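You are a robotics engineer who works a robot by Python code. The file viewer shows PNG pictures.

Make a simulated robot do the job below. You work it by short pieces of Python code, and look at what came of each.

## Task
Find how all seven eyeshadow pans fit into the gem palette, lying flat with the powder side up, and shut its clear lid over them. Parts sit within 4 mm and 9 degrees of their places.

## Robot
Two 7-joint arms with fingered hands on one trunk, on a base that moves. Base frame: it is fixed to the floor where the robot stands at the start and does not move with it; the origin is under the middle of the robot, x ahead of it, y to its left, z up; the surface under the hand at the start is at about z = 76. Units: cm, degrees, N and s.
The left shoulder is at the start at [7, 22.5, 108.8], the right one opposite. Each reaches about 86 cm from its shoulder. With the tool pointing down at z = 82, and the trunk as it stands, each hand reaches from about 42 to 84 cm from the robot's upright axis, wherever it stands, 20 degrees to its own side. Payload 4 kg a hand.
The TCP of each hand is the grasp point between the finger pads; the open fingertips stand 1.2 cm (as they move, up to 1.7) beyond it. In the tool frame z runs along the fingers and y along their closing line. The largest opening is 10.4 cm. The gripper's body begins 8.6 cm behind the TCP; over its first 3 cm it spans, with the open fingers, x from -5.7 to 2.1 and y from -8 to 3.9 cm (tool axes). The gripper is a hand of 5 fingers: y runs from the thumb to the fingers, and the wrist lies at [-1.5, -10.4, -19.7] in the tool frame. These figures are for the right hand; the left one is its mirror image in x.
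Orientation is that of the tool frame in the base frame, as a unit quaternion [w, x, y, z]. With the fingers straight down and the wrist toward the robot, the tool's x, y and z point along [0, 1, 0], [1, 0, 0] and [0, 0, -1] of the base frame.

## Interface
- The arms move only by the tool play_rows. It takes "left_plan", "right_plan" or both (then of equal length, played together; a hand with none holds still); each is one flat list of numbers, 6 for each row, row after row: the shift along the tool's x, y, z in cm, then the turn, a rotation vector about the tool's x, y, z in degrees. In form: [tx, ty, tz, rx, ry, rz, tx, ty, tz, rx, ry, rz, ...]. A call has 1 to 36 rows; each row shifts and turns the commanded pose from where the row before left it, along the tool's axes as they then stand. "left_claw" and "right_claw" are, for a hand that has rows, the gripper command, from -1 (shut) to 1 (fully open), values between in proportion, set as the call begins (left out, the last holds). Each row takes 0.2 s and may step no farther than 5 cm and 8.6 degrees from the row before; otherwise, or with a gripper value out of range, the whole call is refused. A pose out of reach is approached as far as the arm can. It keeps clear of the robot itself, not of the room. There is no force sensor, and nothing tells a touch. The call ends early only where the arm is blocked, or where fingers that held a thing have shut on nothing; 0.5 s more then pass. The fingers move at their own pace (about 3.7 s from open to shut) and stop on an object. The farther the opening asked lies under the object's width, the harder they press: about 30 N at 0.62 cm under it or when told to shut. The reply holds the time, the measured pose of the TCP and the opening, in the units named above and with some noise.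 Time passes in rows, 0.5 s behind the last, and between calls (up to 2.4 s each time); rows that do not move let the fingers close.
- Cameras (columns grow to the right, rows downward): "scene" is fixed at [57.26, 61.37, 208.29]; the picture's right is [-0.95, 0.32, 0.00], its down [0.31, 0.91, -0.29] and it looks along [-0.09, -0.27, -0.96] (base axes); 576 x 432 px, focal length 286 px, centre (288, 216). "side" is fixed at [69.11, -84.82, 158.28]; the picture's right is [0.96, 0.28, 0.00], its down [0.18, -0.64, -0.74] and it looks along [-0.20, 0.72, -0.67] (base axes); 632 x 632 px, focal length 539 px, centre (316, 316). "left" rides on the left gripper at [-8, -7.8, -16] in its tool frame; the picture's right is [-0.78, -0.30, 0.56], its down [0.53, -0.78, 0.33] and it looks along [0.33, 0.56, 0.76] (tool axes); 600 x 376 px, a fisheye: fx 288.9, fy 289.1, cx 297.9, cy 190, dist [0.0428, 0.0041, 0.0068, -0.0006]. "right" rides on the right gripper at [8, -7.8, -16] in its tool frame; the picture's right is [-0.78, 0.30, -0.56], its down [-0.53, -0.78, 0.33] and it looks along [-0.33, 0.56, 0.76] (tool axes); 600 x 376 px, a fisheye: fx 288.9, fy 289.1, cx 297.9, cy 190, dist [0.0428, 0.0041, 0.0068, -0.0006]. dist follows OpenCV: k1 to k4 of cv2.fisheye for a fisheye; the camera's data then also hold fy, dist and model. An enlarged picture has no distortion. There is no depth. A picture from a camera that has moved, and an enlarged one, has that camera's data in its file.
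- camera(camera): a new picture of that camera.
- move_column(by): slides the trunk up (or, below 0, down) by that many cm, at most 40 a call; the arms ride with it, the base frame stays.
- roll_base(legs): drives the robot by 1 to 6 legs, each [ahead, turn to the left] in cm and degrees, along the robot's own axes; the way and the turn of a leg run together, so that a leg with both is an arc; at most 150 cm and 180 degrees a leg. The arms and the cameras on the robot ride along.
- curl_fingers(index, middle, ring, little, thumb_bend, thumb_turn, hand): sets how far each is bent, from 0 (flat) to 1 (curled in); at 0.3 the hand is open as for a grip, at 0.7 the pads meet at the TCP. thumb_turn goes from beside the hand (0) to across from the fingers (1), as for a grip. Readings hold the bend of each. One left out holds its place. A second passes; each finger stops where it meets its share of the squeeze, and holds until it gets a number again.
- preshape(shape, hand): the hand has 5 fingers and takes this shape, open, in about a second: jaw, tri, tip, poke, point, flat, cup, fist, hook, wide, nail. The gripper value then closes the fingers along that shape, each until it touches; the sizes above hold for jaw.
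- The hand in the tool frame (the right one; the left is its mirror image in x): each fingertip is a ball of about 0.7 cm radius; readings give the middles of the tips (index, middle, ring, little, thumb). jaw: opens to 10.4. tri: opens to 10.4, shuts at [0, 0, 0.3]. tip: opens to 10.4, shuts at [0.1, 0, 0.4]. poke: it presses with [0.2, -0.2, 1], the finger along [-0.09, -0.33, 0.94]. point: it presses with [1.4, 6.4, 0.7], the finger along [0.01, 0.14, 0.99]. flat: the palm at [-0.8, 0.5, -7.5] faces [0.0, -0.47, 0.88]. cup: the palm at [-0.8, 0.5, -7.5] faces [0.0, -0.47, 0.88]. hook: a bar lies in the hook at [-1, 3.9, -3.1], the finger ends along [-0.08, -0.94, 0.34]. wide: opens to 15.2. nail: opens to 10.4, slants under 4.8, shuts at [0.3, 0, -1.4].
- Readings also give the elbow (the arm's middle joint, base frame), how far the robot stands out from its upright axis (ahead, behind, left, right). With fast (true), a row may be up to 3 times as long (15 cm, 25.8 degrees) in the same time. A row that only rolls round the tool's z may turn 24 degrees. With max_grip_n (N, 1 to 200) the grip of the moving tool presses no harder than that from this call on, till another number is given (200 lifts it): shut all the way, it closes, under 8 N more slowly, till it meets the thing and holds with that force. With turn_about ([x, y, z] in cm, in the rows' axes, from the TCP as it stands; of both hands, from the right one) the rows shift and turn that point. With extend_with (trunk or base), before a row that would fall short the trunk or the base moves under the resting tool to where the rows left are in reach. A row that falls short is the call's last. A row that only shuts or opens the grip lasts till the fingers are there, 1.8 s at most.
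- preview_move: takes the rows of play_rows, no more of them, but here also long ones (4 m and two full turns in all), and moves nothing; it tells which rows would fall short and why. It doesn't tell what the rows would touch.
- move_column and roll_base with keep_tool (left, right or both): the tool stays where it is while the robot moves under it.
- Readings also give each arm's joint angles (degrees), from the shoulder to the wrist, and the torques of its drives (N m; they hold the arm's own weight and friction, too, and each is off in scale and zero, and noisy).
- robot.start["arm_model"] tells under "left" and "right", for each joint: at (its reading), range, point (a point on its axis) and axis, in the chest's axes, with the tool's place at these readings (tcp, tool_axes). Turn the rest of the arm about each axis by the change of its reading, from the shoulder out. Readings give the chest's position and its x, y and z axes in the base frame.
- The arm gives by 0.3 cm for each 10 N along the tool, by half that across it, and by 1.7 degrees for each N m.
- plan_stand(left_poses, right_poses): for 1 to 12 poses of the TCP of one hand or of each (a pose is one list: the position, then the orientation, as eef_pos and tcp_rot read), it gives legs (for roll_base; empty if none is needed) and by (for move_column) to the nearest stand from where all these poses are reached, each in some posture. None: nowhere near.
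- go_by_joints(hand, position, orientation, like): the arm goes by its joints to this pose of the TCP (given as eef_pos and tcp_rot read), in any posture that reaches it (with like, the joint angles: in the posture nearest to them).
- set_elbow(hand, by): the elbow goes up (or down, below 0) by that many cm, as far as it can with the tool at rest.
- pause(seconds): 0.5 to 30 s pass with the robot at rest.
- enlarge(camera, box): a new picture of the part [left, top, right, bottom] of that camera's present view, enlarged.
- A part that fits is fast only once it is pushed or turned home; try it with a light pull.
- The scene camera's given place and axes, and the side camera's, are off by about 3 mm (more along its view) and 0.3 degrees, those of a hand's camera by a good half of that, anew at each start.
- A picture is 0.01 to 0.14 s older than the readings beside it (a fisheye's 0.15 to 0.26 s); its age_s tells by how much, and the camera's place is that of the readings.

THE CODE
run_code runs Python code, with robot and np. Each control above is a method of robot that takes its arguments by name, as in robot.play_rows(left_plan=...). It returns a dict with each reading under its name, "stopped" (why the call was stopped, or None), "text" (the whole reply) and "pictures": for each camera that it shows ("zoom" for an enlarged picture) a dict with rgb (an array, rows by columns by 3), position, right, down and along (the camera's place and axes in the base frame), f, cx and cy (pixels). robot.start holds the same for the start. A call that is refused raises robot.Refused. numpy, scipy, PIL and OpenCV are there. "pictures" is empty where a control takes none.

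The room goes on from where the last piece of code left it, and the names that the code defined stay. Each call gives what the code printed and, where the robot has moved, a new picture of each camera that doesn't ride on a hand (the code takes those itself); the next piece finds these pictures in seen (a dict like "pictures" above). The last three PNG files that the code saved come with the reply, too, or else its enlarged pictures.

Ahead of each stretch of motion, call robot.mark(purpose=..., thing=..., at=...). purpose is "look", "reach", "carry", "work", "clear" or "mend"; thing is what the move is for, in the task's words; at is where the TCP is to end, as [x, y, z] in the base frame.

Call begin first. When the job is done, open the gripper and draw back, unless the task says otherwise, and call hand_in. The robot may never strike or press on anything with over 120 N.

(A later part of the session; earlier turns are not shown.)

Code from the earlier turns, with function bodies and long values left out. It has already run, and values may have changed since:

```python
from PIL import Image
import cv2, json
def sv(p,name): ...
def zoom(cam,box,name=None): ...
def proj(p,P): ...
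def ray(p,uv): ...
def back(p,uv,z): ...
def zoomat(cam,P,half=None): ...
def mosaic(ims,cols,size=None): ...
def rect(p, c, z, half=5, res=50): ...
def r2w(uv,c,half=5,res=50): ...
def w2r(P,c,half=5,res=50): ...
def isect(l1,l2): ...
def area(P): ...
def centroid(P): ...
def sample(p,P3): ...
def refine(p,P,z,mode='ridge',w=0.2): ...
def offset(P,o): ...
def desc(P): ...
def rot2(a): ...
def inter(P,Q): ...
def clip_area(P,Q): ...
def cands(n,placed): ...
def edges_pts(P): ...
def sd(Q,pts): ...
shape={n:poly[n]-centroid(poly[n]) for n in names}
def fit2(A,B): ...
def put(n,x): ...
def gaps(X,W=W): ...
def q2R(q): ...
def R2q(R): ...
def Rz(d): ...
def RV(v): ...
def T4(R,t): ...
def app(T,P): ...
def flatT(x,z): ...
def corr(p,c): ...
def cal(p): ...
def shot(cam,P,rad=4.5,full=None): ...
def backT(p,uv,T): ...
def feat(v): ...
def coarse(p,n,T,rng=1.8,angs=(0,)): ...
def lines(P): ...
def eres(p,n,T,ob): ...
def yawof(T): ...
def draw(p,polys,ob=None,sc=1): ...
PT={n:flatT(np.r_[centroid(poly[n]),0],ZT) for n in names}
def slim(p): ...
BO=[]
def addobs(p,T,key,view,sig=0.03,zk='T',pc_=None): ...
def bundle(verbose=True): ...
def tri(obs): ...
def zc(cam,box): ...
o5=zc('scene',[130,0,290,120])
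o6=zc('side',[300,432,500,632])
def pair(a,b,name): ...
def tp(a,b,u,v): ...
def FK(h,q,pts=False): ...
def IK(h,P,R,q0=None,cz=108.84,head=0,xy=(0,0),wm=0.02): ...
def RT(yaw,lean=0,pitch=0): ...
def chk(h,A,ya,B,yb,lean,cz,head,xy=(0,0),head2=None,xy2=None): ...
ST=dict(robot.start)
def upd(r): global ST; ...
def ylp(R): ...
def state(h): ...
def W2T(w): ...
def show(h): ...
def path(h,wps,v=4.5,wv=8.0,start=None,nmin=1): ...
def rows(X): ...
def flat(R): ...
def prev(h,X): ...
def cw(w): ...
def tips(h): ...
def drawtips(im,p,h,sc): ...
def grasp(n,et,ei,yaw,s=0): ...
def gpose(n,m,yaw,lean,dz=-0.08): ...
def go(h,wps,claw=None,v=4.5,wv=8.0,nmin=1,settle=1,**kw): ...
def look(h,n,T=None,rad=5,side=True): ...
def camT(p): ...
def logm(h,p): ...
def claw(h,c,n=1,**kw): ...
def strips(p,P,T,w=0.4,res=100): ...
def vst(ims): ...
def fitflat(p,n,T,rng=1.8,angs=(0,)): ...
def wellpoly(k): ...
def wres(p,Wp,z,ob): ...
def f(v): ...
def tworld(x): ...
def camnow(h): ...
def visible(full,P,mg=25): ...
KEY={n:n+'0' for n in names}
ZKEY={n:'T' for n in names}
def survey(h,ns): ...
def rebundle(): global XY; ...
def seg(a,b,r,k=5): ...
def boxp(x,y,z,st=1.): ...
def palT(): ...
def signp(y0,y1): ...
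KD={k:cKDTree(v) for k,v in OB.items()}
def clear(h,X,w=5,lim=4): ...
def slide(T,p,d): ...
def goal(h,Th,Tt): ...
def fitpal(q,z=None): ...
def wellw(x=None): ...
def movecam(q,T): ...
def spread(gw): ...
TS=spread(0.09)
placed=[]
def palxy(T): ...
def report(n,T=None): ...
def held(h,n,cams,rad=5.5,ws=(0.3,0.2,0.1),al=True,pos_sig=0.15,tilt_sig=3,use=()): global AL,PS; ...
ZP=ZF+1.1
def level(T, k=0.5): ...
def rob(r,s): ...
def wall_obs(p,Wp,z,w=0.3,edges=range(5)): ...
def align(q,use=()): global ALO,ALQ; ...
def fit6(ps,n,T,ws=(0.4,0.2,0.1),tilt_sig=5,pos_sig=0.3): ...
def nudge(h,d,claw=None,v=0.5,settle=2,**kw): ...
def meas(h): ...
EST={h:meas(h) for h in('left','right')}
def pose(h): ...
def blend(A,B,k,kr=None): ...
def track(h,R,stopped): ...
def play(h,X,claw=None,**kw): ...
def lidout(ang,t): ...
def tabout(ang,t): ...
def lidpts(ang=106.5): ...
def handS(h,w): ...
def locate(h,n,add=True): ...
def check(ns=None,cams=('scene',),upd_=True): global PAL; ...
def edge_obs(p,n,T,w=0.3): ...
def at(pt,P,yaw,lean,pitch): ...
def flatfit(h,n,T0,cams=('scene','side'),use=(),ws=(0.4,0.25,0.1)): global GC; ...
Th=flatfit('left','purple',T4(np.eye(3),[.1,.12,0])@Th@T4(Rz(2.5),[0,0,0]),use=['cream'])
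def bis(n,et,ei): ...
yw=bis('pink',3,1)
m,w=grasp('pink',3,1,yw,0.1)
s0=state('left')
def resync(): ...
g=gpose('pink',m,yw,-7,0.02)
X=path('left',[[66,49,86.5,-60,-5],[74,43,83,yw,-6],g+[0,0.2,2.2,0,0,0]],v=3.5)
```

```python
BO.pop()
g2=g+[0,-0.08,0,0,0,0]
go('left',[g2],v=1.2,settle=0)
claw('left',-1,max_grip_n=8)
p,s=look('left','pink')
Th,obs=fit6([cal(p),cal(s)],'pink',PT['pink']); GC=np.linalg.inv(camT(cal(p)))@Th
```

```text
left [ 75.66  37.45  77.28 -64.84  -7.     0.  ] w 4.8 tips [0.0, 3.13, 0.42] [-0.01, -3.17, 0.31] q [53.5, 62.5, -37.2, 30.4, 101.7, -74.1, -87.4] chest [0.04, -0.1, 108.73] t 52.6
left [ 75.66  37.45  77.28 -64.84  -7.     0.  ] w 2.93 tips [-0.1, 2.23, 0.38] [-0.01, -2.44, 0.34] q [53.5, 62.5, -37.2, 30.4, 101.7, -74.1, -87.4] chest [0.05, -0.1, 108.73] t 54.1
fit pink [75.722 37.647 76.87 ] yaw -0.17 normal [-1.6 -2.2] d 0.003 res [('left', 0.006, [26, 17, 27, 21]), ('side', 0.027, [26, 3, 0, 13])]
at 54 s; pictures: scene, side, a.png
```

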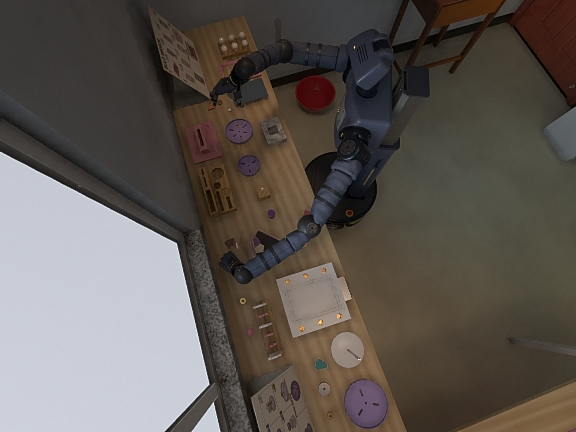

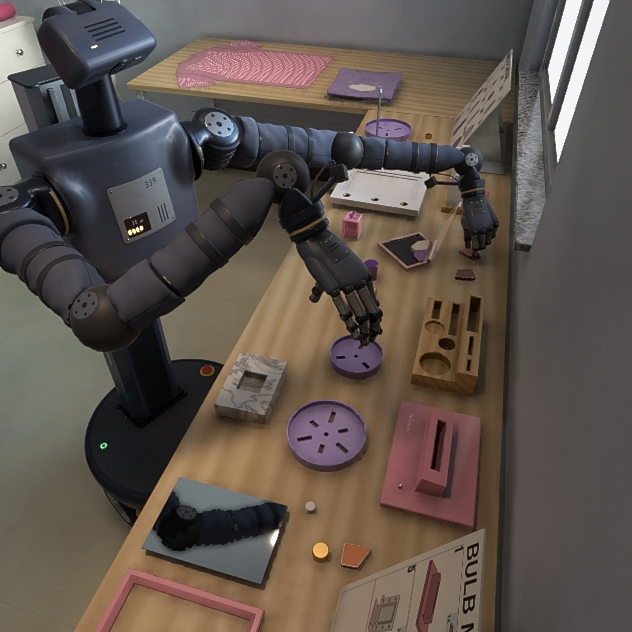

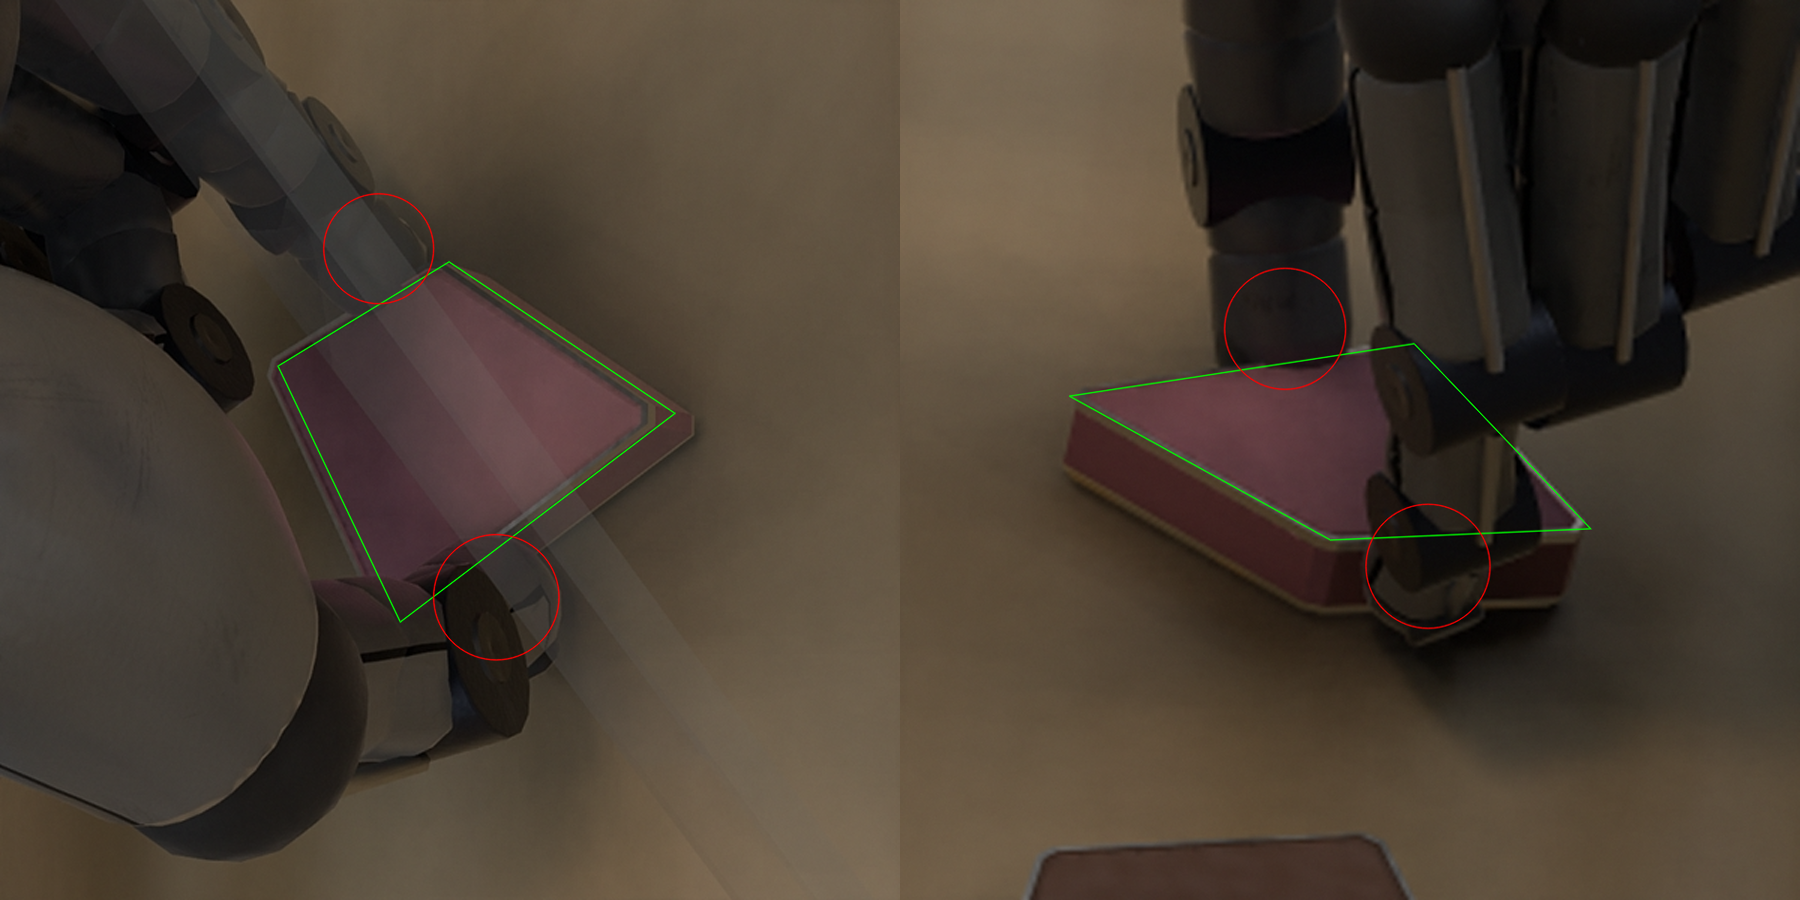

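```python
g=goal('left',PT['pink'],flatT(tworld(TS['pink']),ZP+0.85)); print(g); clear('left',g,4.3); clear('left',g+[0,0,1.2,0,0,0],3.6)
s0=state('left')
X=path('left',[s0+[0,0.1,1.5,0,0,0],[74.3,43.5,82,yw,-6],[67,48.5,84,-60,-6],[60,45,83,-57,-7],g+[-0.4,0.3,1.0,0,0,0]],v=3); clear('left',X,3.6); prev('left',np.vstack([X,g]))
G_=np.linalg.inv(pose('left'))@PT['pink']
print(min(KD['lid'].query(app(W2T(x)@G_,edges_pts(shape['pink'])))[0].min() for x in X))
```

```text
[ 61.32440448  39.2560979   79.0538934  -55.7174926   -7.          -0.        ]
clearance {'lid': (0.5, 0, [5.0, 3.0, -4.0])}
clearance {'lid': (0.8, 0, [5.0, 3.0, -4.0])}
clearance {'lid': (1.2, 13, [5.0, 3.0, -4.0]), 'sill': (1.9, 1, [5.0, 3.0, -9.0]), 'plates': (3.5, 7, [-0.0, -4.0, -2.0]), 'frame': (2.7, 10, [-0.0, -3.0, 0.0])}
left hand would fall short: row 4 (row 4: the arm is stretched; short by 1.0 cm and 0.0 degrees; another posture of the arm reaches the last pose; with extend_with the robot looks for a place from which the rows are in reach)
left fingertips at the last pose, as now bent (base frame): [[62.5, 37.4, 78.8], [61.3, 39.6, 84.5], [62.3, 40.8, 85.4], [63.1, 41.4, 86.3], [60.0, 41.3, 78.9]]
2.748035539578194
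at 54 s; pictures: scene, side
```

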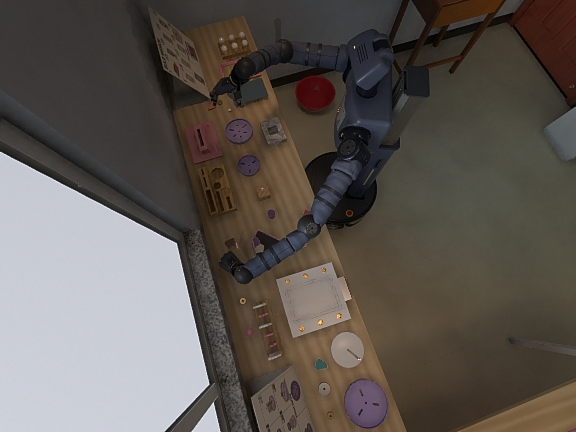

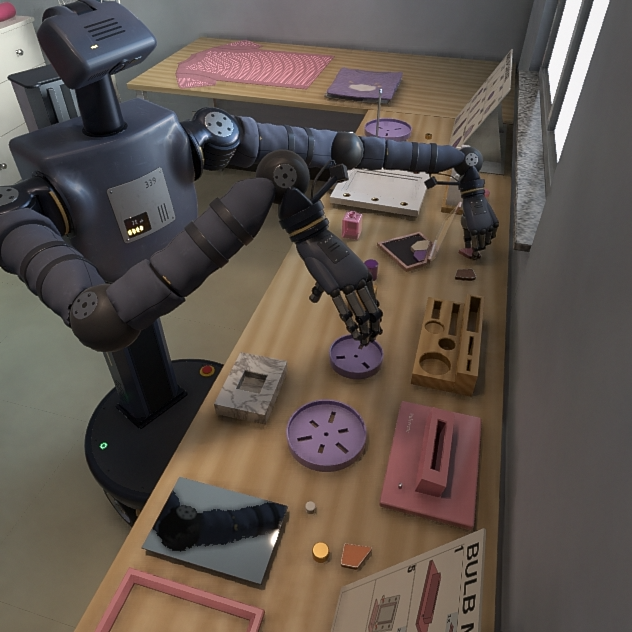

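```python
X=path('left',[s0+[-0.1,0.1,1.5,0,0,0],[73.2,42.3,83.5,-62,-7],[67,47.5,85,-58,-7],[60,44.5,83,-56,-7],g+[-0.4,0.3,1.0,0,0,0]],v=3); clear('left',X,3.6); r=prev('left',np.vstack([X,g]))
dm=min(KD['lid'].query(app(W2T(x)@G_,edges_pts(shape['pink']))-[0,0,1])[0].min() for x in X); print(dm)
if 'every row' in r['text'] and dm>1.2:
    robot.mark(purpose='carry',thing='pink eyeshadow pan',at=g[:3].tolist())
    play('left',np.vstack([X,X[-1:],X[-1:]]))
    Th=held('left','pink',['side'],use=['cream','purple'],ws=(0.4,0.3,0.2,0.1)); report('pink',Th)
```

```text
clearance {'lid': (1.2, 13, [5.0, 3.0, -4.0]), 'sill': (2.0, 1, [5.0, 3.0, -9.0]), 'frame': (2.8, 10, [-0.0, -3.0, 0.0])}
every row is in reach
left fingertips at the last pose, as now bent (base frame): [[62.5, 37.4, 78.8], [61.3, 39.6, 84.5], [62.3, 40.8, 85.4], [63.0, 41.4, 86.3], [60.0, 41.3, 78.9]]
1.8761261366410549
left [ 60.89  39.54  80.06 -55.81  -6.87  -0.08] w 2.85 tips [-0.1, 2.23, 0.38] [-0.01, -2.44, 0.34] q [40.4, 103.9, -70.4, 85.5, 144.2, -39.7, -79.2] chest [0.05, -0.1, 108.76] t 57.3
align left [ 0.041  0.009 -0.036  0.02   0.06   0.148] 0.009 [34 10  0  0 32]
predicted [60.835 39.564 79.54 ] 8.77 [-1.  -2.2]
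fit pink [60.756 39.573 79.625] yaw 8.53 normal [0.3 0.9] d -0.014 res [('left', 0.007, [26, 20, 25, 17]), ('side', 0.004, [26, 3, 3, 21])]
pink off target [-0.4   0.11] -0.6 gaps {'e0-brown?': [0.07, 0.03], 'e1-cream': [0.55, 0.46], 'e2-W': [0.26, 0.23], 'e3-W': [-0.28, -0.34]}
at 57 s; pictures: scene, side, a.png
```

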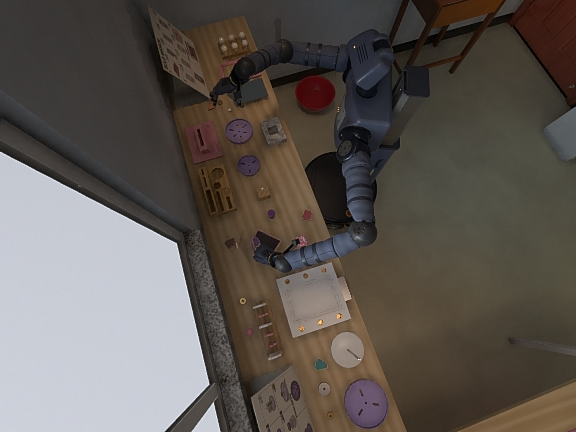

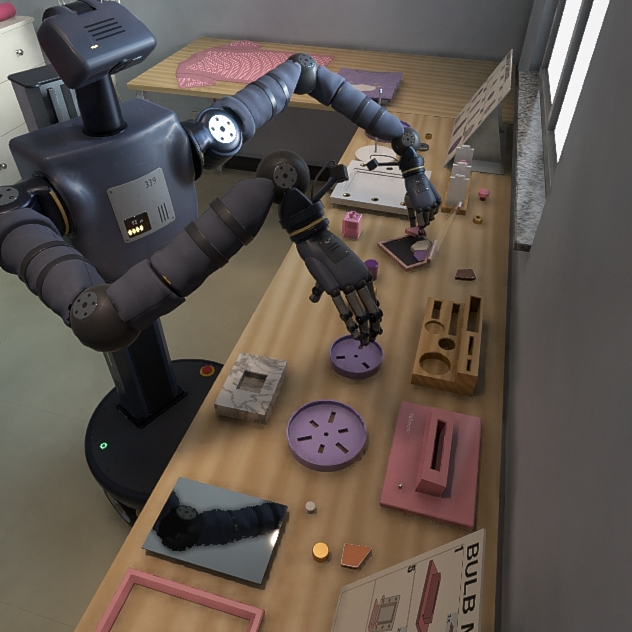

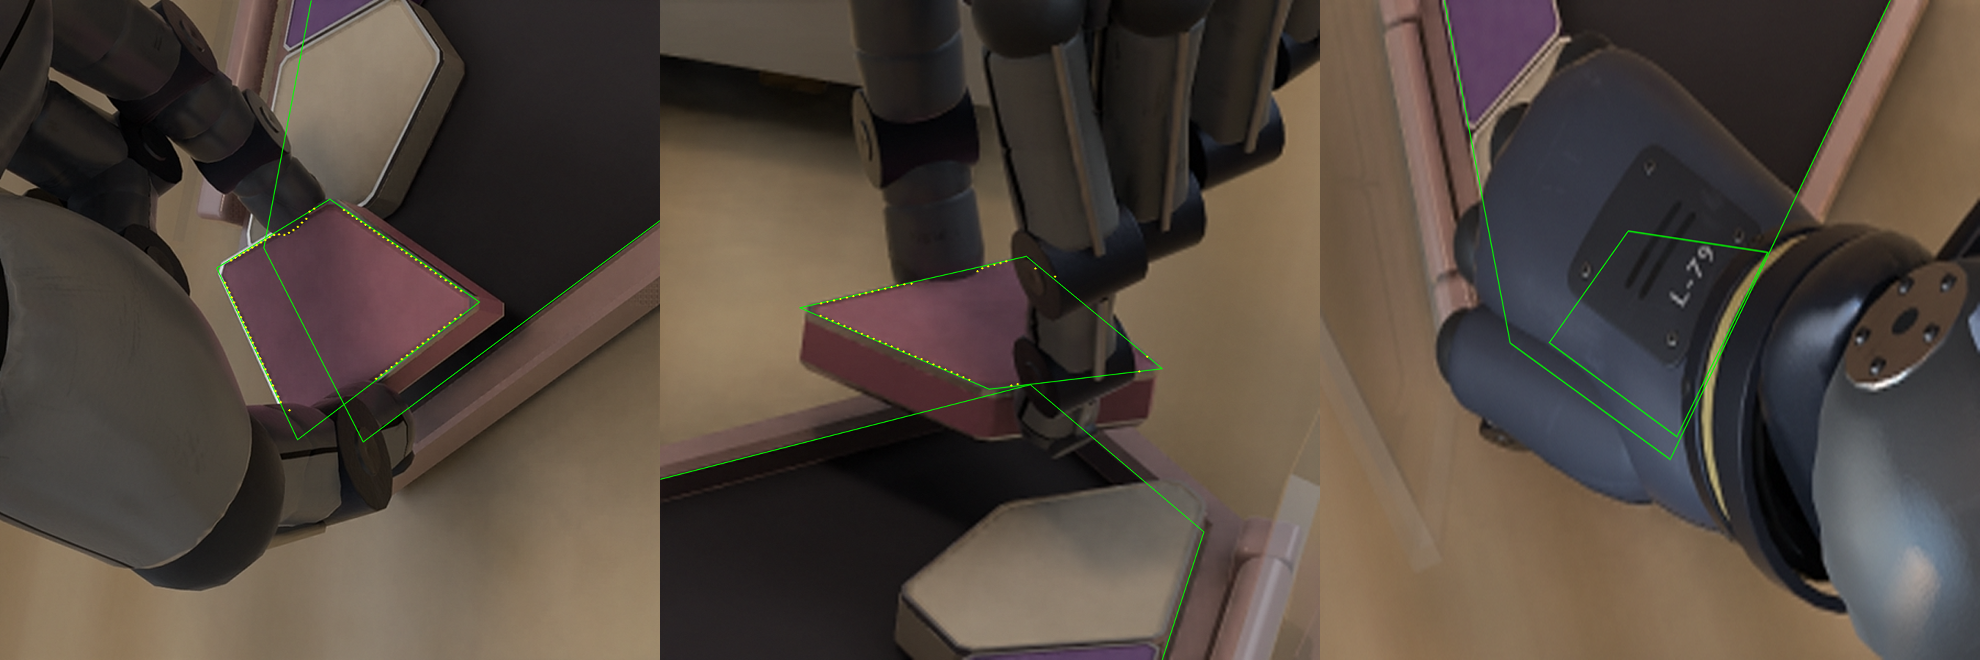

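```python
GC=np.linalg.inv(camT(PS['left']))@Th
g=goal('left',level(Th,0),flatT(tworld(TS['pink']),78.53)); print(g)
go('left',[g],v=0.6,settle=2)
Th=held('left','pink',['side'],use=['cream','purple']); report('pink',Th)
Image.fromarray(draw(PS['left'],[],None,2)).save('b.png')
```

```text
[ 61.28935415  39.41054819  78.96845814 -55.22882206  -6.87476235  -0.07510838]
tracking error [0.05 0.09 0.35]
left [ 61.3   39.44  79.07 -55.23  -6.87  -0.08] w 2.92 tips [-0.1, 2.23, 0.38] [-0.04, -2.4, 0.27] q [40.1, 102.6, -70.7, 84.6, 143.8, -38.5, -79.2] chest [0.0, -0.12, 108.76] t 58.6
align left [-0.016  0.088 -0.093  0.008  0.057  0.103] 0.01 [34 10  0  0 28]
predicted [61.211 39.572 78.677] 8.96 [-0.1  0.6]
fit pink [61.167 39.582 78.716] yaw 9.02 normal [-0.3  0.4] d -0.006 res [('left', 0.005, [26, 20, 26, 18]), ('side', 0.01, [26, 3, 2, 22])]
pink off target [0.01 0.14] -0.1 gaps {'e0-brown?': [0.22, 0.22], 'e1-cream': [0.34, 0.28], 'e2-W': [-0.07, -0.06], 'e3-W': [-0.04, -0.06]}
at 59 s; pictures: scene, side, a.png, b.png
```

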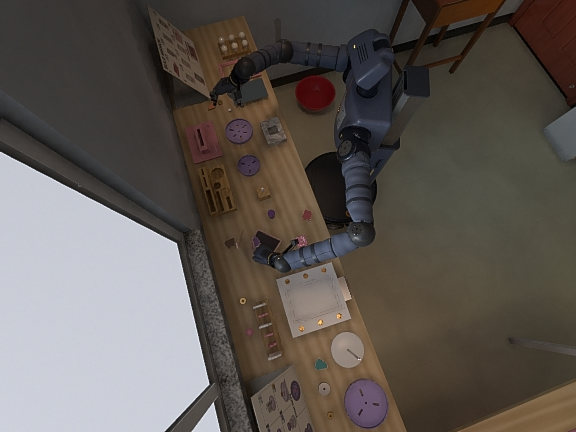

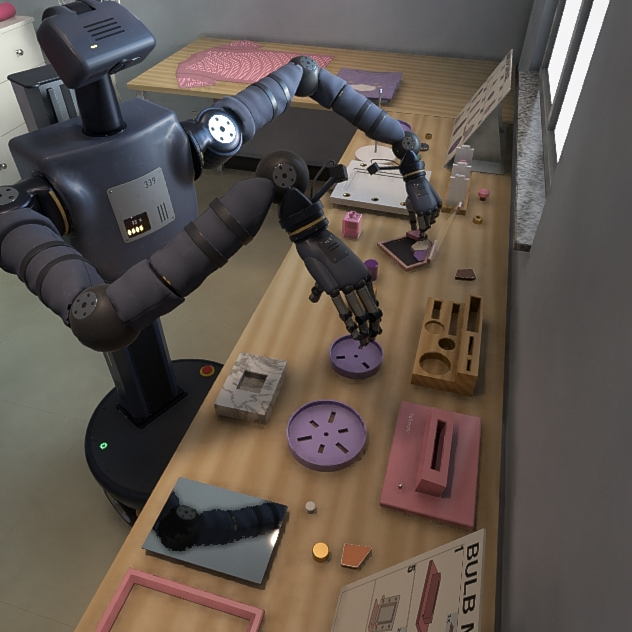

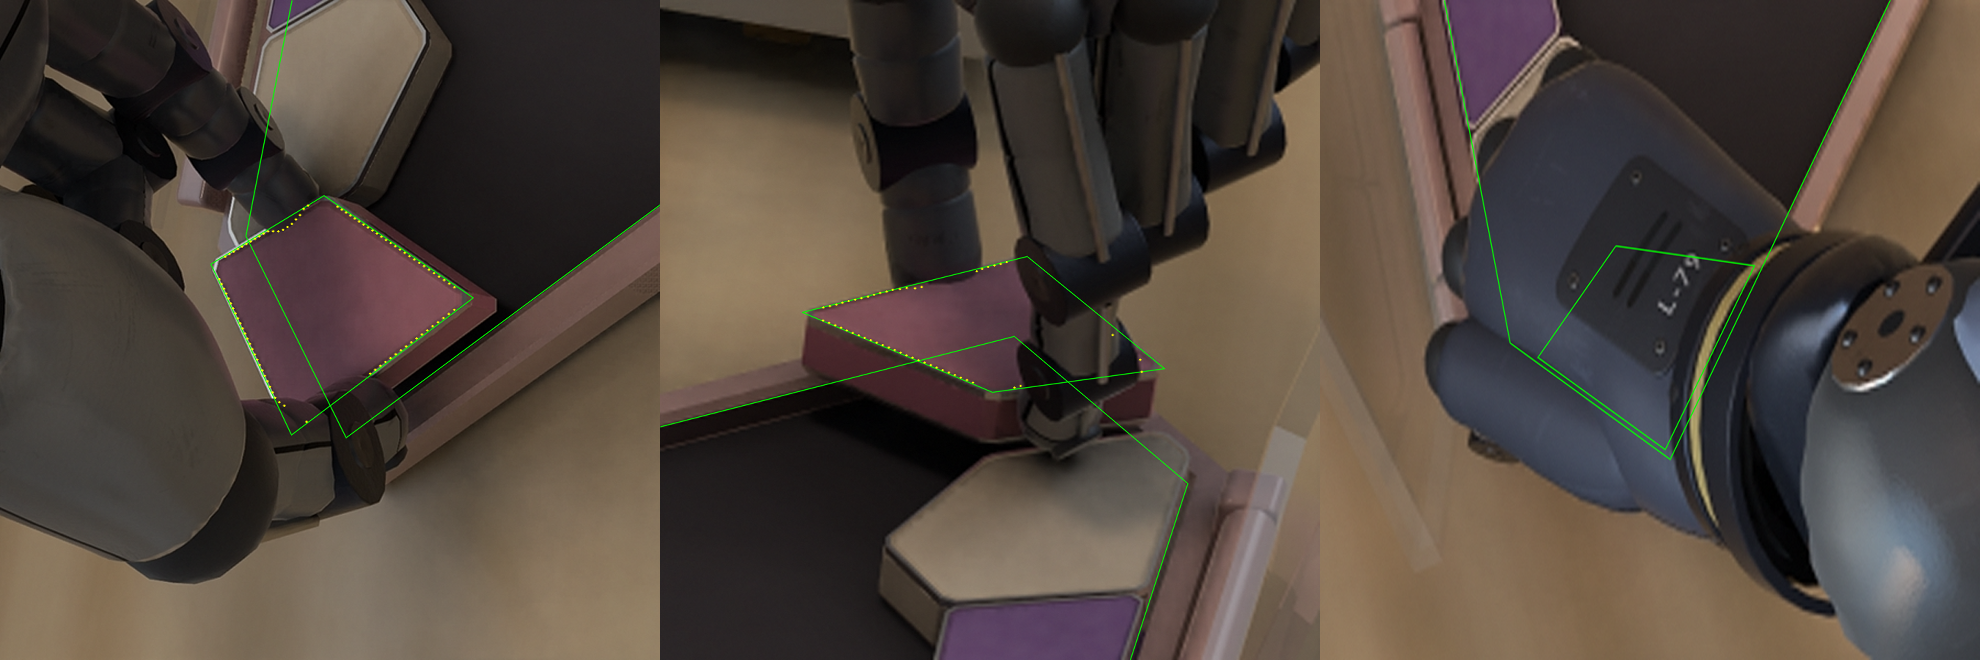

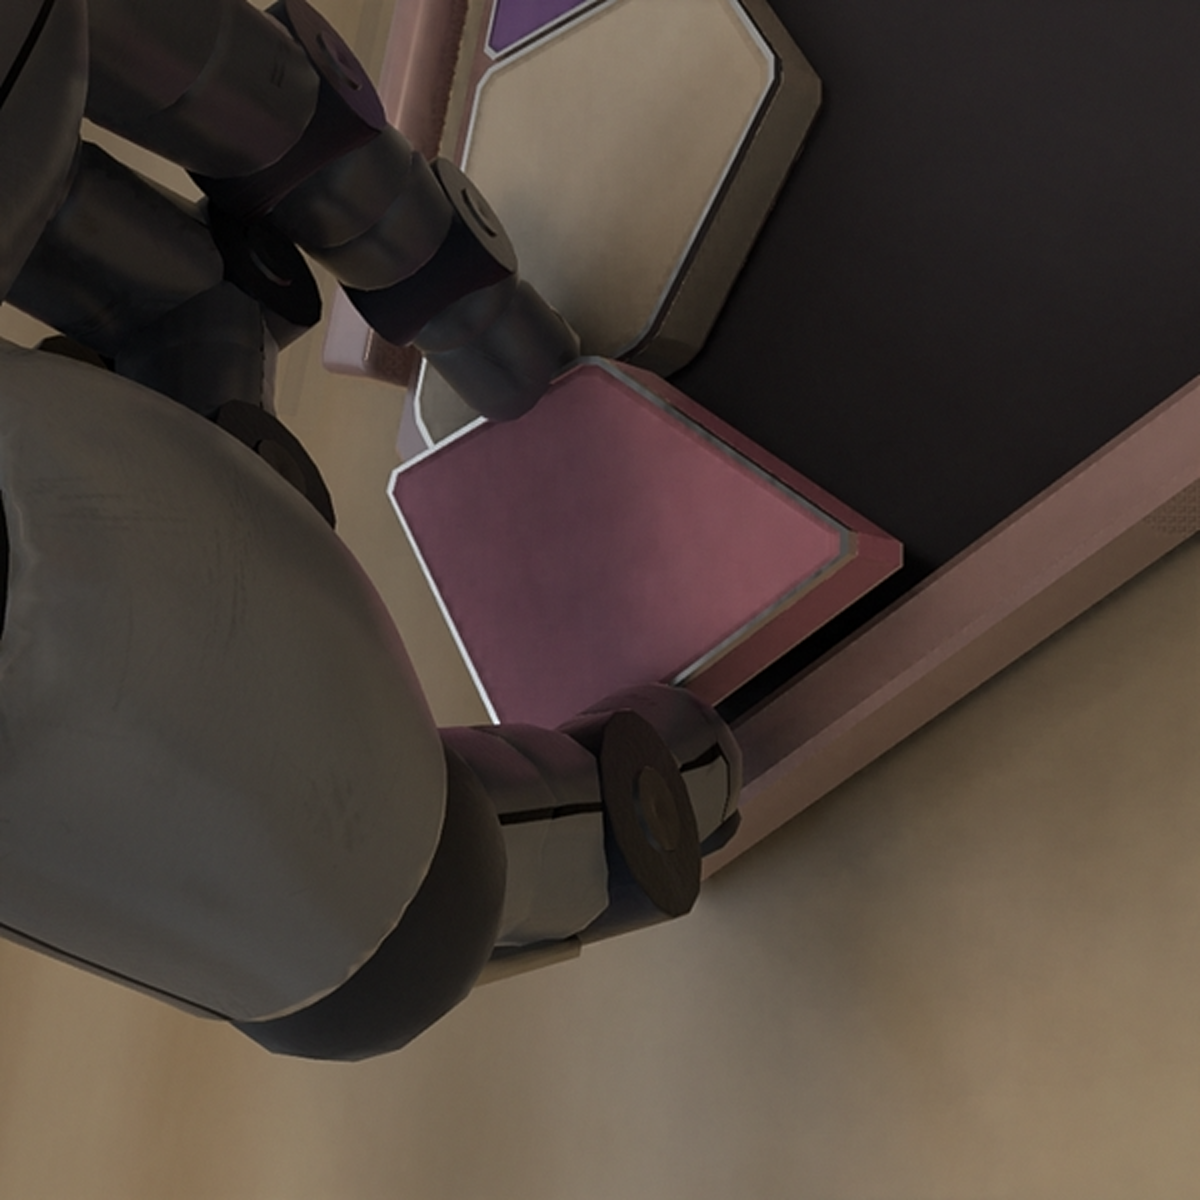

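```python
IX=np.array([0,2.23,0.4])
s0=state('left'); i0=app(pose('left'),IX)
go('left',[at(IX,i0+[-0.06,-0.06,0.22],s0[3],s0[4],s0[5]-5)],v=0.3,wv=3,settle=2)
GC=np.linalg.inv(camT(PS['left']))@Th
Th=held('left','pink',['side'],use=['cream','purple']); report('pink',Th@T4(np.eye(3),[0,0,-1.0]))
for c in ('side','scene'):
    T,ob,st=fitflat(cal(shot(c,PT['purple'][:3,3],4)),'purple',PT['purple'],0); print(c,(T[:2,3]-PT['purple'][:2,3]).round(3),st)
```

```text
left [ 61.26  39.44  79.09 -55.24  -6.89  -5.11] w 2.92 tips [-0.1, 2.23, 0.38] [-0.04, -2.4, 0.27] q [44.8, 102.8, -77.4, 83.4, 154.7, -38.2, -89.8] chest [0.04, -0.1, 108.76] t 59.9
align left [-0.085  0.105 -0.25   0.053  0.076  0.097] 0.012 [34 10  0  2 26]
predicted [61.164 39.554 78.508] 8.74 [-3.2  4.6]
fit pink [61.148 39.534 78.5  ] yaw 9.89 normal [-2.5  5.6] d -0.012 res [('left', 0.01, [26, 20, 26, 18]), ('side', 0.014, [26, 2, 0, 22])]
pink off target [ 0.04 -0.  ] 0.8 gaps {'e0-brown?': [0.06, 0.12], 'e1-cream': [0.19, 0.18], 'e2-W': [-0.02, 0.05], 'e3-W': [0.07, 0.11]}
side [-0.002 -0.005] (0.039, 0.006, [15, 17, 10, 29, 22], 93)
scene [0.    0.001] (0.053, 0.005, [15, 17, 10, 29, 22], 93)
at 60 s; pictures: scene, side, a.png
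```

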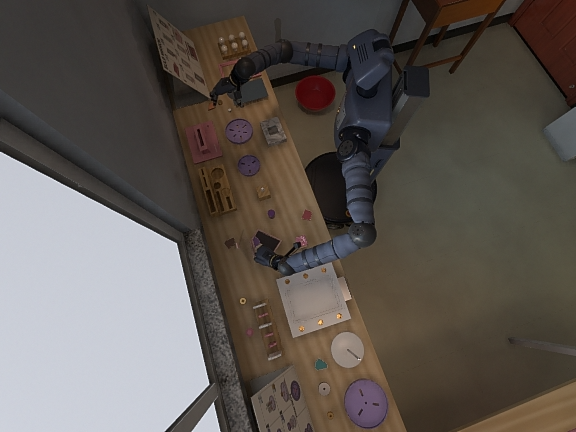

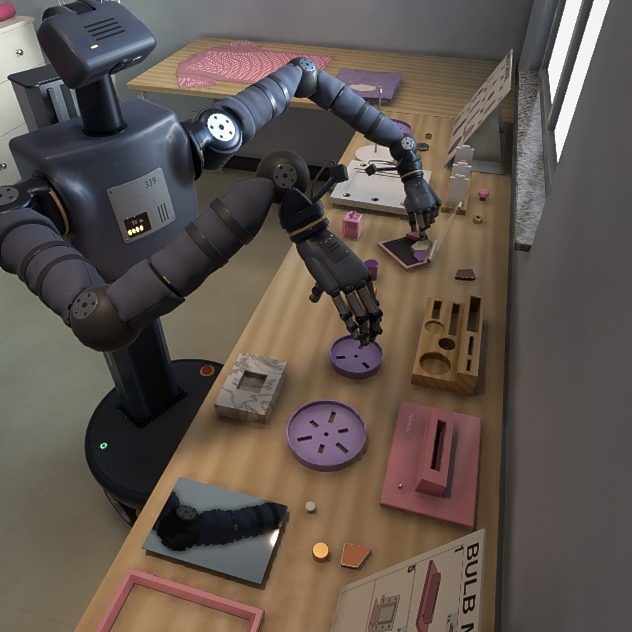

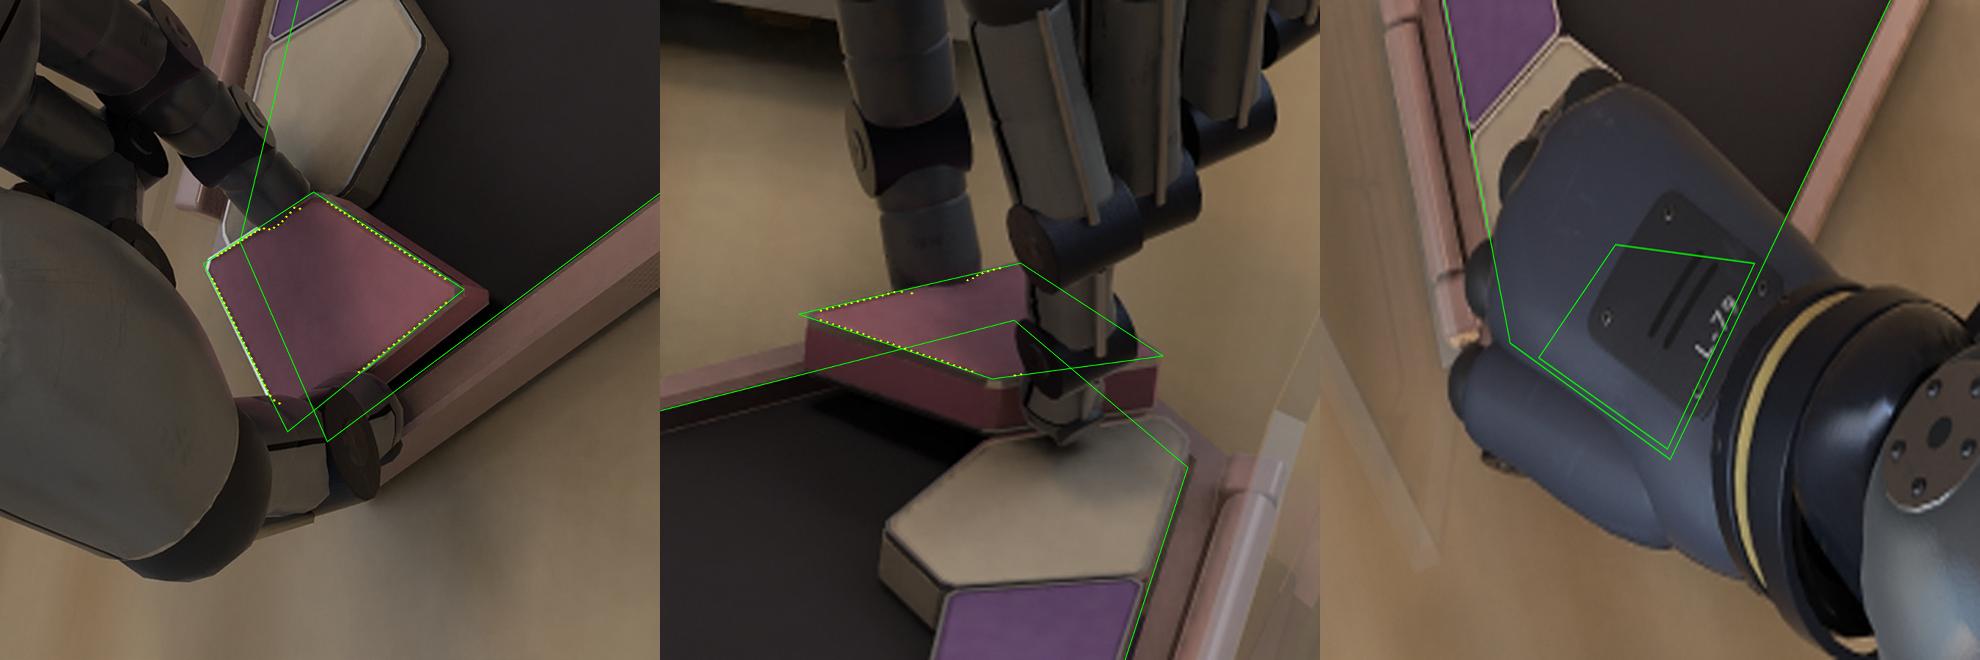

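```python
robot.mark(purpose='clear',thing='pink eyeshadow pan',at=[52,46,92])
claw('left',cw(4.2))
Th=flatfit('left','pink',flatT(tworld(TS['pink']),ZP),cams=['side'],use=['cream','purple'])
```

```text
left [ 61.26  39.44  79.09 -55.24  -6.89  -5.11] w 4.02 tips [0.06, 2.76, 0.41] [-0.01, -2.93, 0.33] q [44.8, 102.8, -77.4, 83.4, 154.6, -38.2, -89.7] chest [0.04, -0.1, 108.76] t 61.4
align left [-0.034  0.086 -0.224  0.026  0.062  0.098] 0.013 [34 10  0  0 24]
predicted [61.11  39.529 77.533] 9.22 [ 0.1 -0. ]
fit pink [61.129 39.241 77.761] yaw 9.79 normal [0.2 0.2] d -0.008 res [('left', 0.006, [26, 20, 27, 30]), ('side', 0.005, [26, 8, 4, 30])]
pink off target [-0.01 -0.2 ] 0.7 gaps {'e0-brown?': [-0.14, -0.09], 'e1-cream': [0.06, 0.04], 'e2-W': [0.16, 0.22], 'e3-W': [0.18, 0.21]}
at 61 s; pictures: scene, side, a.png
```

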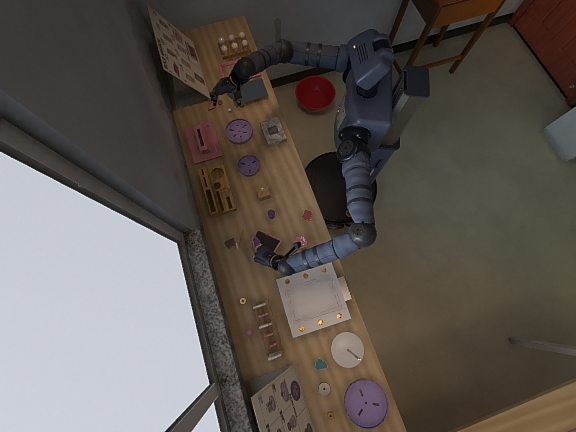

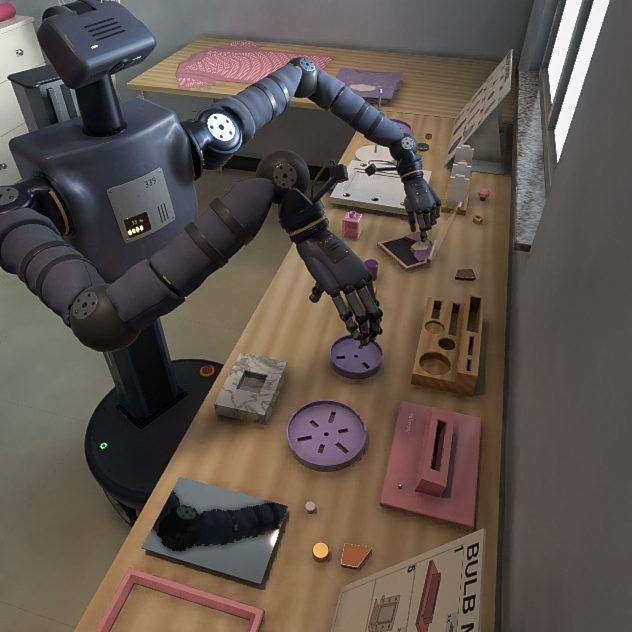

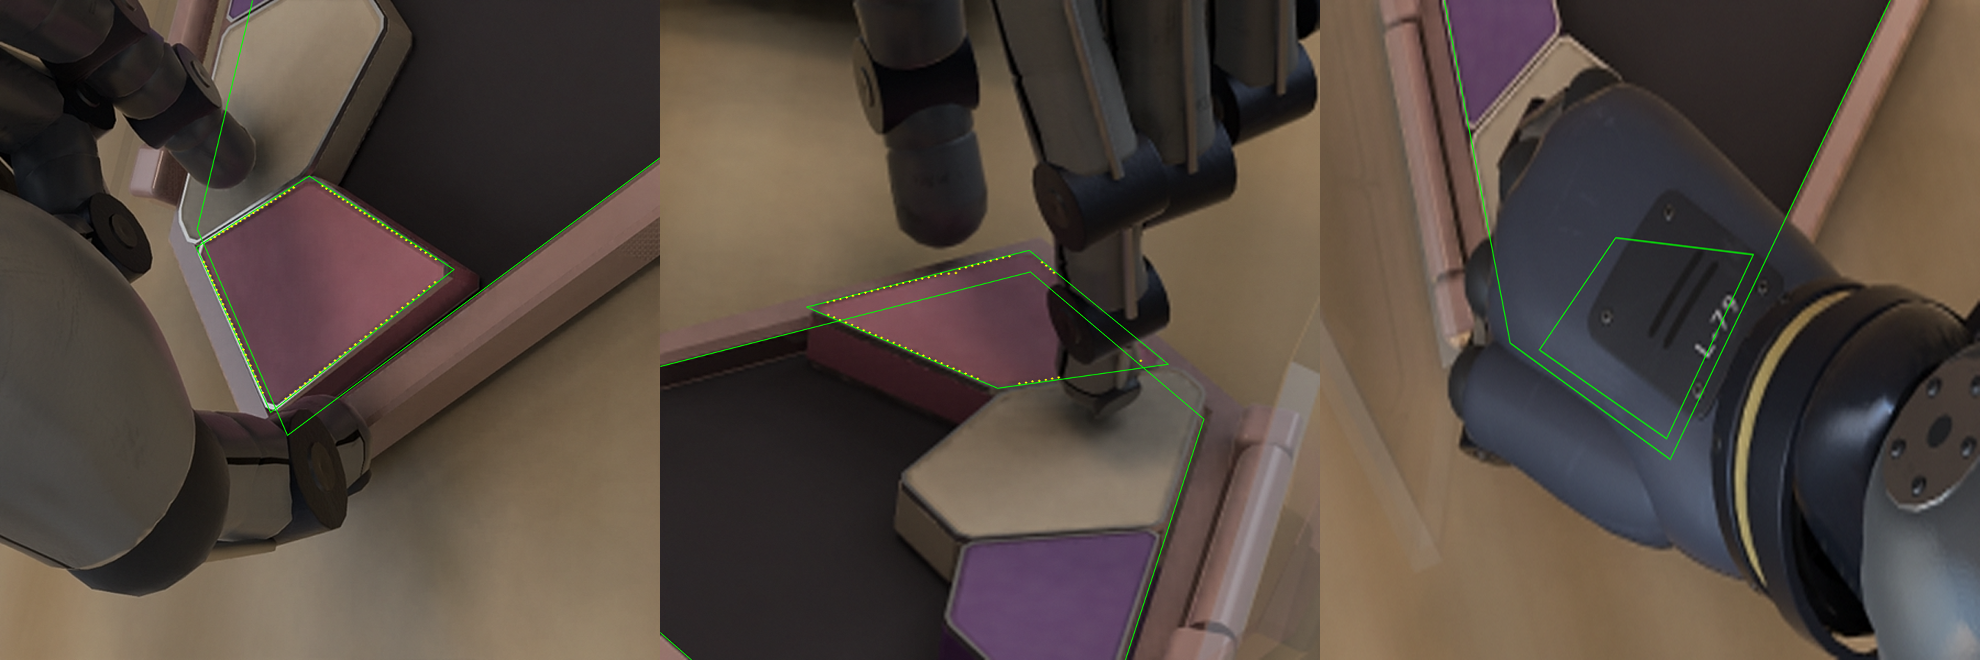

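```python
placed.append('pink'); PT['pink']=flatT(np.r_[Th[:2,3],np.radians(yawof(Th))],ZP); KEY['pink']='pink1'; ZKEY['pink']='P'
def placepose(n,g,x,z): Tt=flatT(x,z)@np.linalg.inv(PT[n])@W2T(g); return np.r_[Tt[:3,3],ylp(Tt[:3,:3])]
yw=bis('orange',3,1); print(yw)
for s_ in (0,-0.2): m,w=grasp('orange',3,1,yw,s_)
for lean in (-8,-4,0,5):
    g=gpose('orange',m,yw,lean,0.02); print(lean); clear('right',[g,g+[0,0,2,0,0,0]],4.3); gp=placepose('orange',g,tworld(TS['orange']),ZP+0.95); clear('right',gp,4)
    for head in (-25,-15,0): print('   ',head,*[f'{h2}:'+chk('right',g[:3],yw,gp[:3],gp[3],lean,108.8,head,head2=h2) for h2 in (30,45,60)])
yb=bis('brown',1,4); print(yb); mb,wb=grasp('brown',1,4,yb,0)
for lean in (8,12,16,20):
    g=gpose('brown',mb,yb,lean,0.02); print(lean); clear('right',[g,g+[0,0,3,0,0,0]],4.5); gp=placepose('brown',g,tworld(TS['brown']),ZP); clear('right',gp,4)
    print('   ',*[f'{h2}:'+chk('right',g[:3],yb,gp[:3],gp[3],lean,108.8,h2) for h2 in (40,50,60,75)])
```

```text
-83.55510076894963
 edge 3 at 2.59 of 4.27 off normal 1.4
 edge 1 at 1.84 of 2.44 off normal 1.4
 width 3.34 mid [ 0.02 -0.16]
 edge 3 at 2.79 of 4.27 off normal 1.4
 edge 1 at 1.64 of 2.44 off normal 1.4
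 width 3.33 mid [-0.18 -0.18]
-8
clearance {'sign2': (0.1, 0, [0.0, 4.0, -2.0]), 'gold': (1.9, 0, [-3.0, 1.0, -4.0])}
clearance {'lid': (-0.6, 0, [-5.0, 3.0, -4.0])}
    -25 30:[-1,40] 45:[-1,44] 60:[-1,39]
    -15 30:[33,40] 45:[33,44] 60:[33,39]
    0 30:[22,40] 45:[22,44] 60:[22,39]
-4
clearance {'sign2': (0.0, 0, [0.0, 4.0, -3.0]), 'gold': (2.2, 0, [-3.0, 1.0, -4.0])}
clearance {'lid': (-0.3, 0, [-5.0, 3.0, -4.0])}
    -25 30:[-1,39] 45:[-1,42] 60:[-1,38]
    -15 30:[33,39] 45:[33,42] 60:[33,38]
    0 30:[20,39] 45:[20,42] 60:[20,38]
0
clearance {'sign2': (-0.2, 0, [0.0, 4.0, -3.0]), 'gold': (2.5, 0, [-3.0, 1.0, -4.0])}
clearance {'lid': (-0.0, 0, [-5.0, 3.0, -4.0])}
    -25 30:[-2,38] 45:[-2,40] 60:[-2,38]
    -15 30:[22,38] 45:[22,40] 60:[22,38]
    0 30:[19,38] 45:[19,40] 60:[19,38]
5
clearance {'sign2': (-0.3, 0, [0.0, 4.0, -3.0]), 'gold': (2.8, 0, [-3.0, 1.0, -4.0])}
clearance {'lid': (0.4, 0, [-5.0, 3.0, -4.0])}
    -25 30:[-3,37] 45:[-3,37] 60:[-3,38]
    -15 30:[-1,37] 45:[-1,37] 60:[-1,38]
    0 30:[18,37] 45:[18,37] 60:[18,38]
103.84730774179612
 edge 1 at 2.9 of 4.06 off normal 6.6
 edge 4 at 1.86 of 3.74 off normal 6.6
 width 3.46 mid [-0.01  0.04]
8
clearance {'lid': (1.9, 1, [1.0, 3.0, -8.0]), 'sill': (2.9, 0, [-2.0, -6.0, -14.0])}
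clearance {'lid': (2.7, 0, [-5.0, 3.0, -4.0])}
    40:[-1,39] 50:[36,42] 60:[40,42] 75:[47,37]
12
clearance {'lid': (1.5, 1, [1.0, 3.0, -8.0]), 'sill': (3.9, 0, [-2.0, -6.0, -14.0])}
clearance {'lid': (3.1, 0, [-5.0, 3.0, -4.0])}
    40:[17,38] 50:[44,40] 60:[44,40] 75:[53,36]
16
clearance {'lid': (1.0, 1, [1.0, 3.0, -8.0])}
clearance {'lid': (3.5, 0, [-5.0, 3.0, -4.0])}
    40:[31,37] 50:[48,38] 60:[48,39] 75:[55,36]
20
clearance {'lid': (0.6, 1, [1.0, 3.0, -8.0])}
clearance {'lid': (4.0, 0, [-5.0, 3.0, -4.0])}
    40:[40,37] 50:[52,37] 60:[53,38] 75:[27,36]
at 61 s; pictures: none, as the robot has not moved
```

```python
def drawhand(q,h,w,sc=1.5):
    im=draw(q,[],None,sc); Hs=handS(h,w)
    for t,r_ in zip(app(pose(h),Hs[:,:3]),Hs[:,3]):
        if r_>1.5: continue
        u=(proj(q,t)+.5)*sc-.5; cv2.circle(im,(int(u[0]),int(u[1])),int(r_*q['f']/((t-q['position'])@q['along'])*sc),(255,0,0),1,cv2.LINE_AA)
    return im
c=app(pose('left'),[2,1,-5])
qa=cal(shot('side',c,7)); qb=cal(shot('scene',c,7)); qc=None
qa['rgb']=np.clip(qa['rgb']*1.6,0,255)
A=drawhand(qa,'left',4.1); B=drawhand(qb,'left',4.1,1.8)
im=np.zeros((948,A.shape[1]+B.shape[1],3),np.uint8); im[:,:948]=A; im[:len(B),948:]=B; Image.fromarray(im).save('a.png')
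print(tp(o5,o6,(433,532),(1061,737)),tp(o5,o6,(183,377),(1738,459)),PT['orange'][:3,3])
```

```text
[ 63.8 -53.1  76.6] [ 78.8 -52.8 102.1] [ 64.37070054 -47.95235151  76.83262052]
at 61 s; pictures: a.png
```

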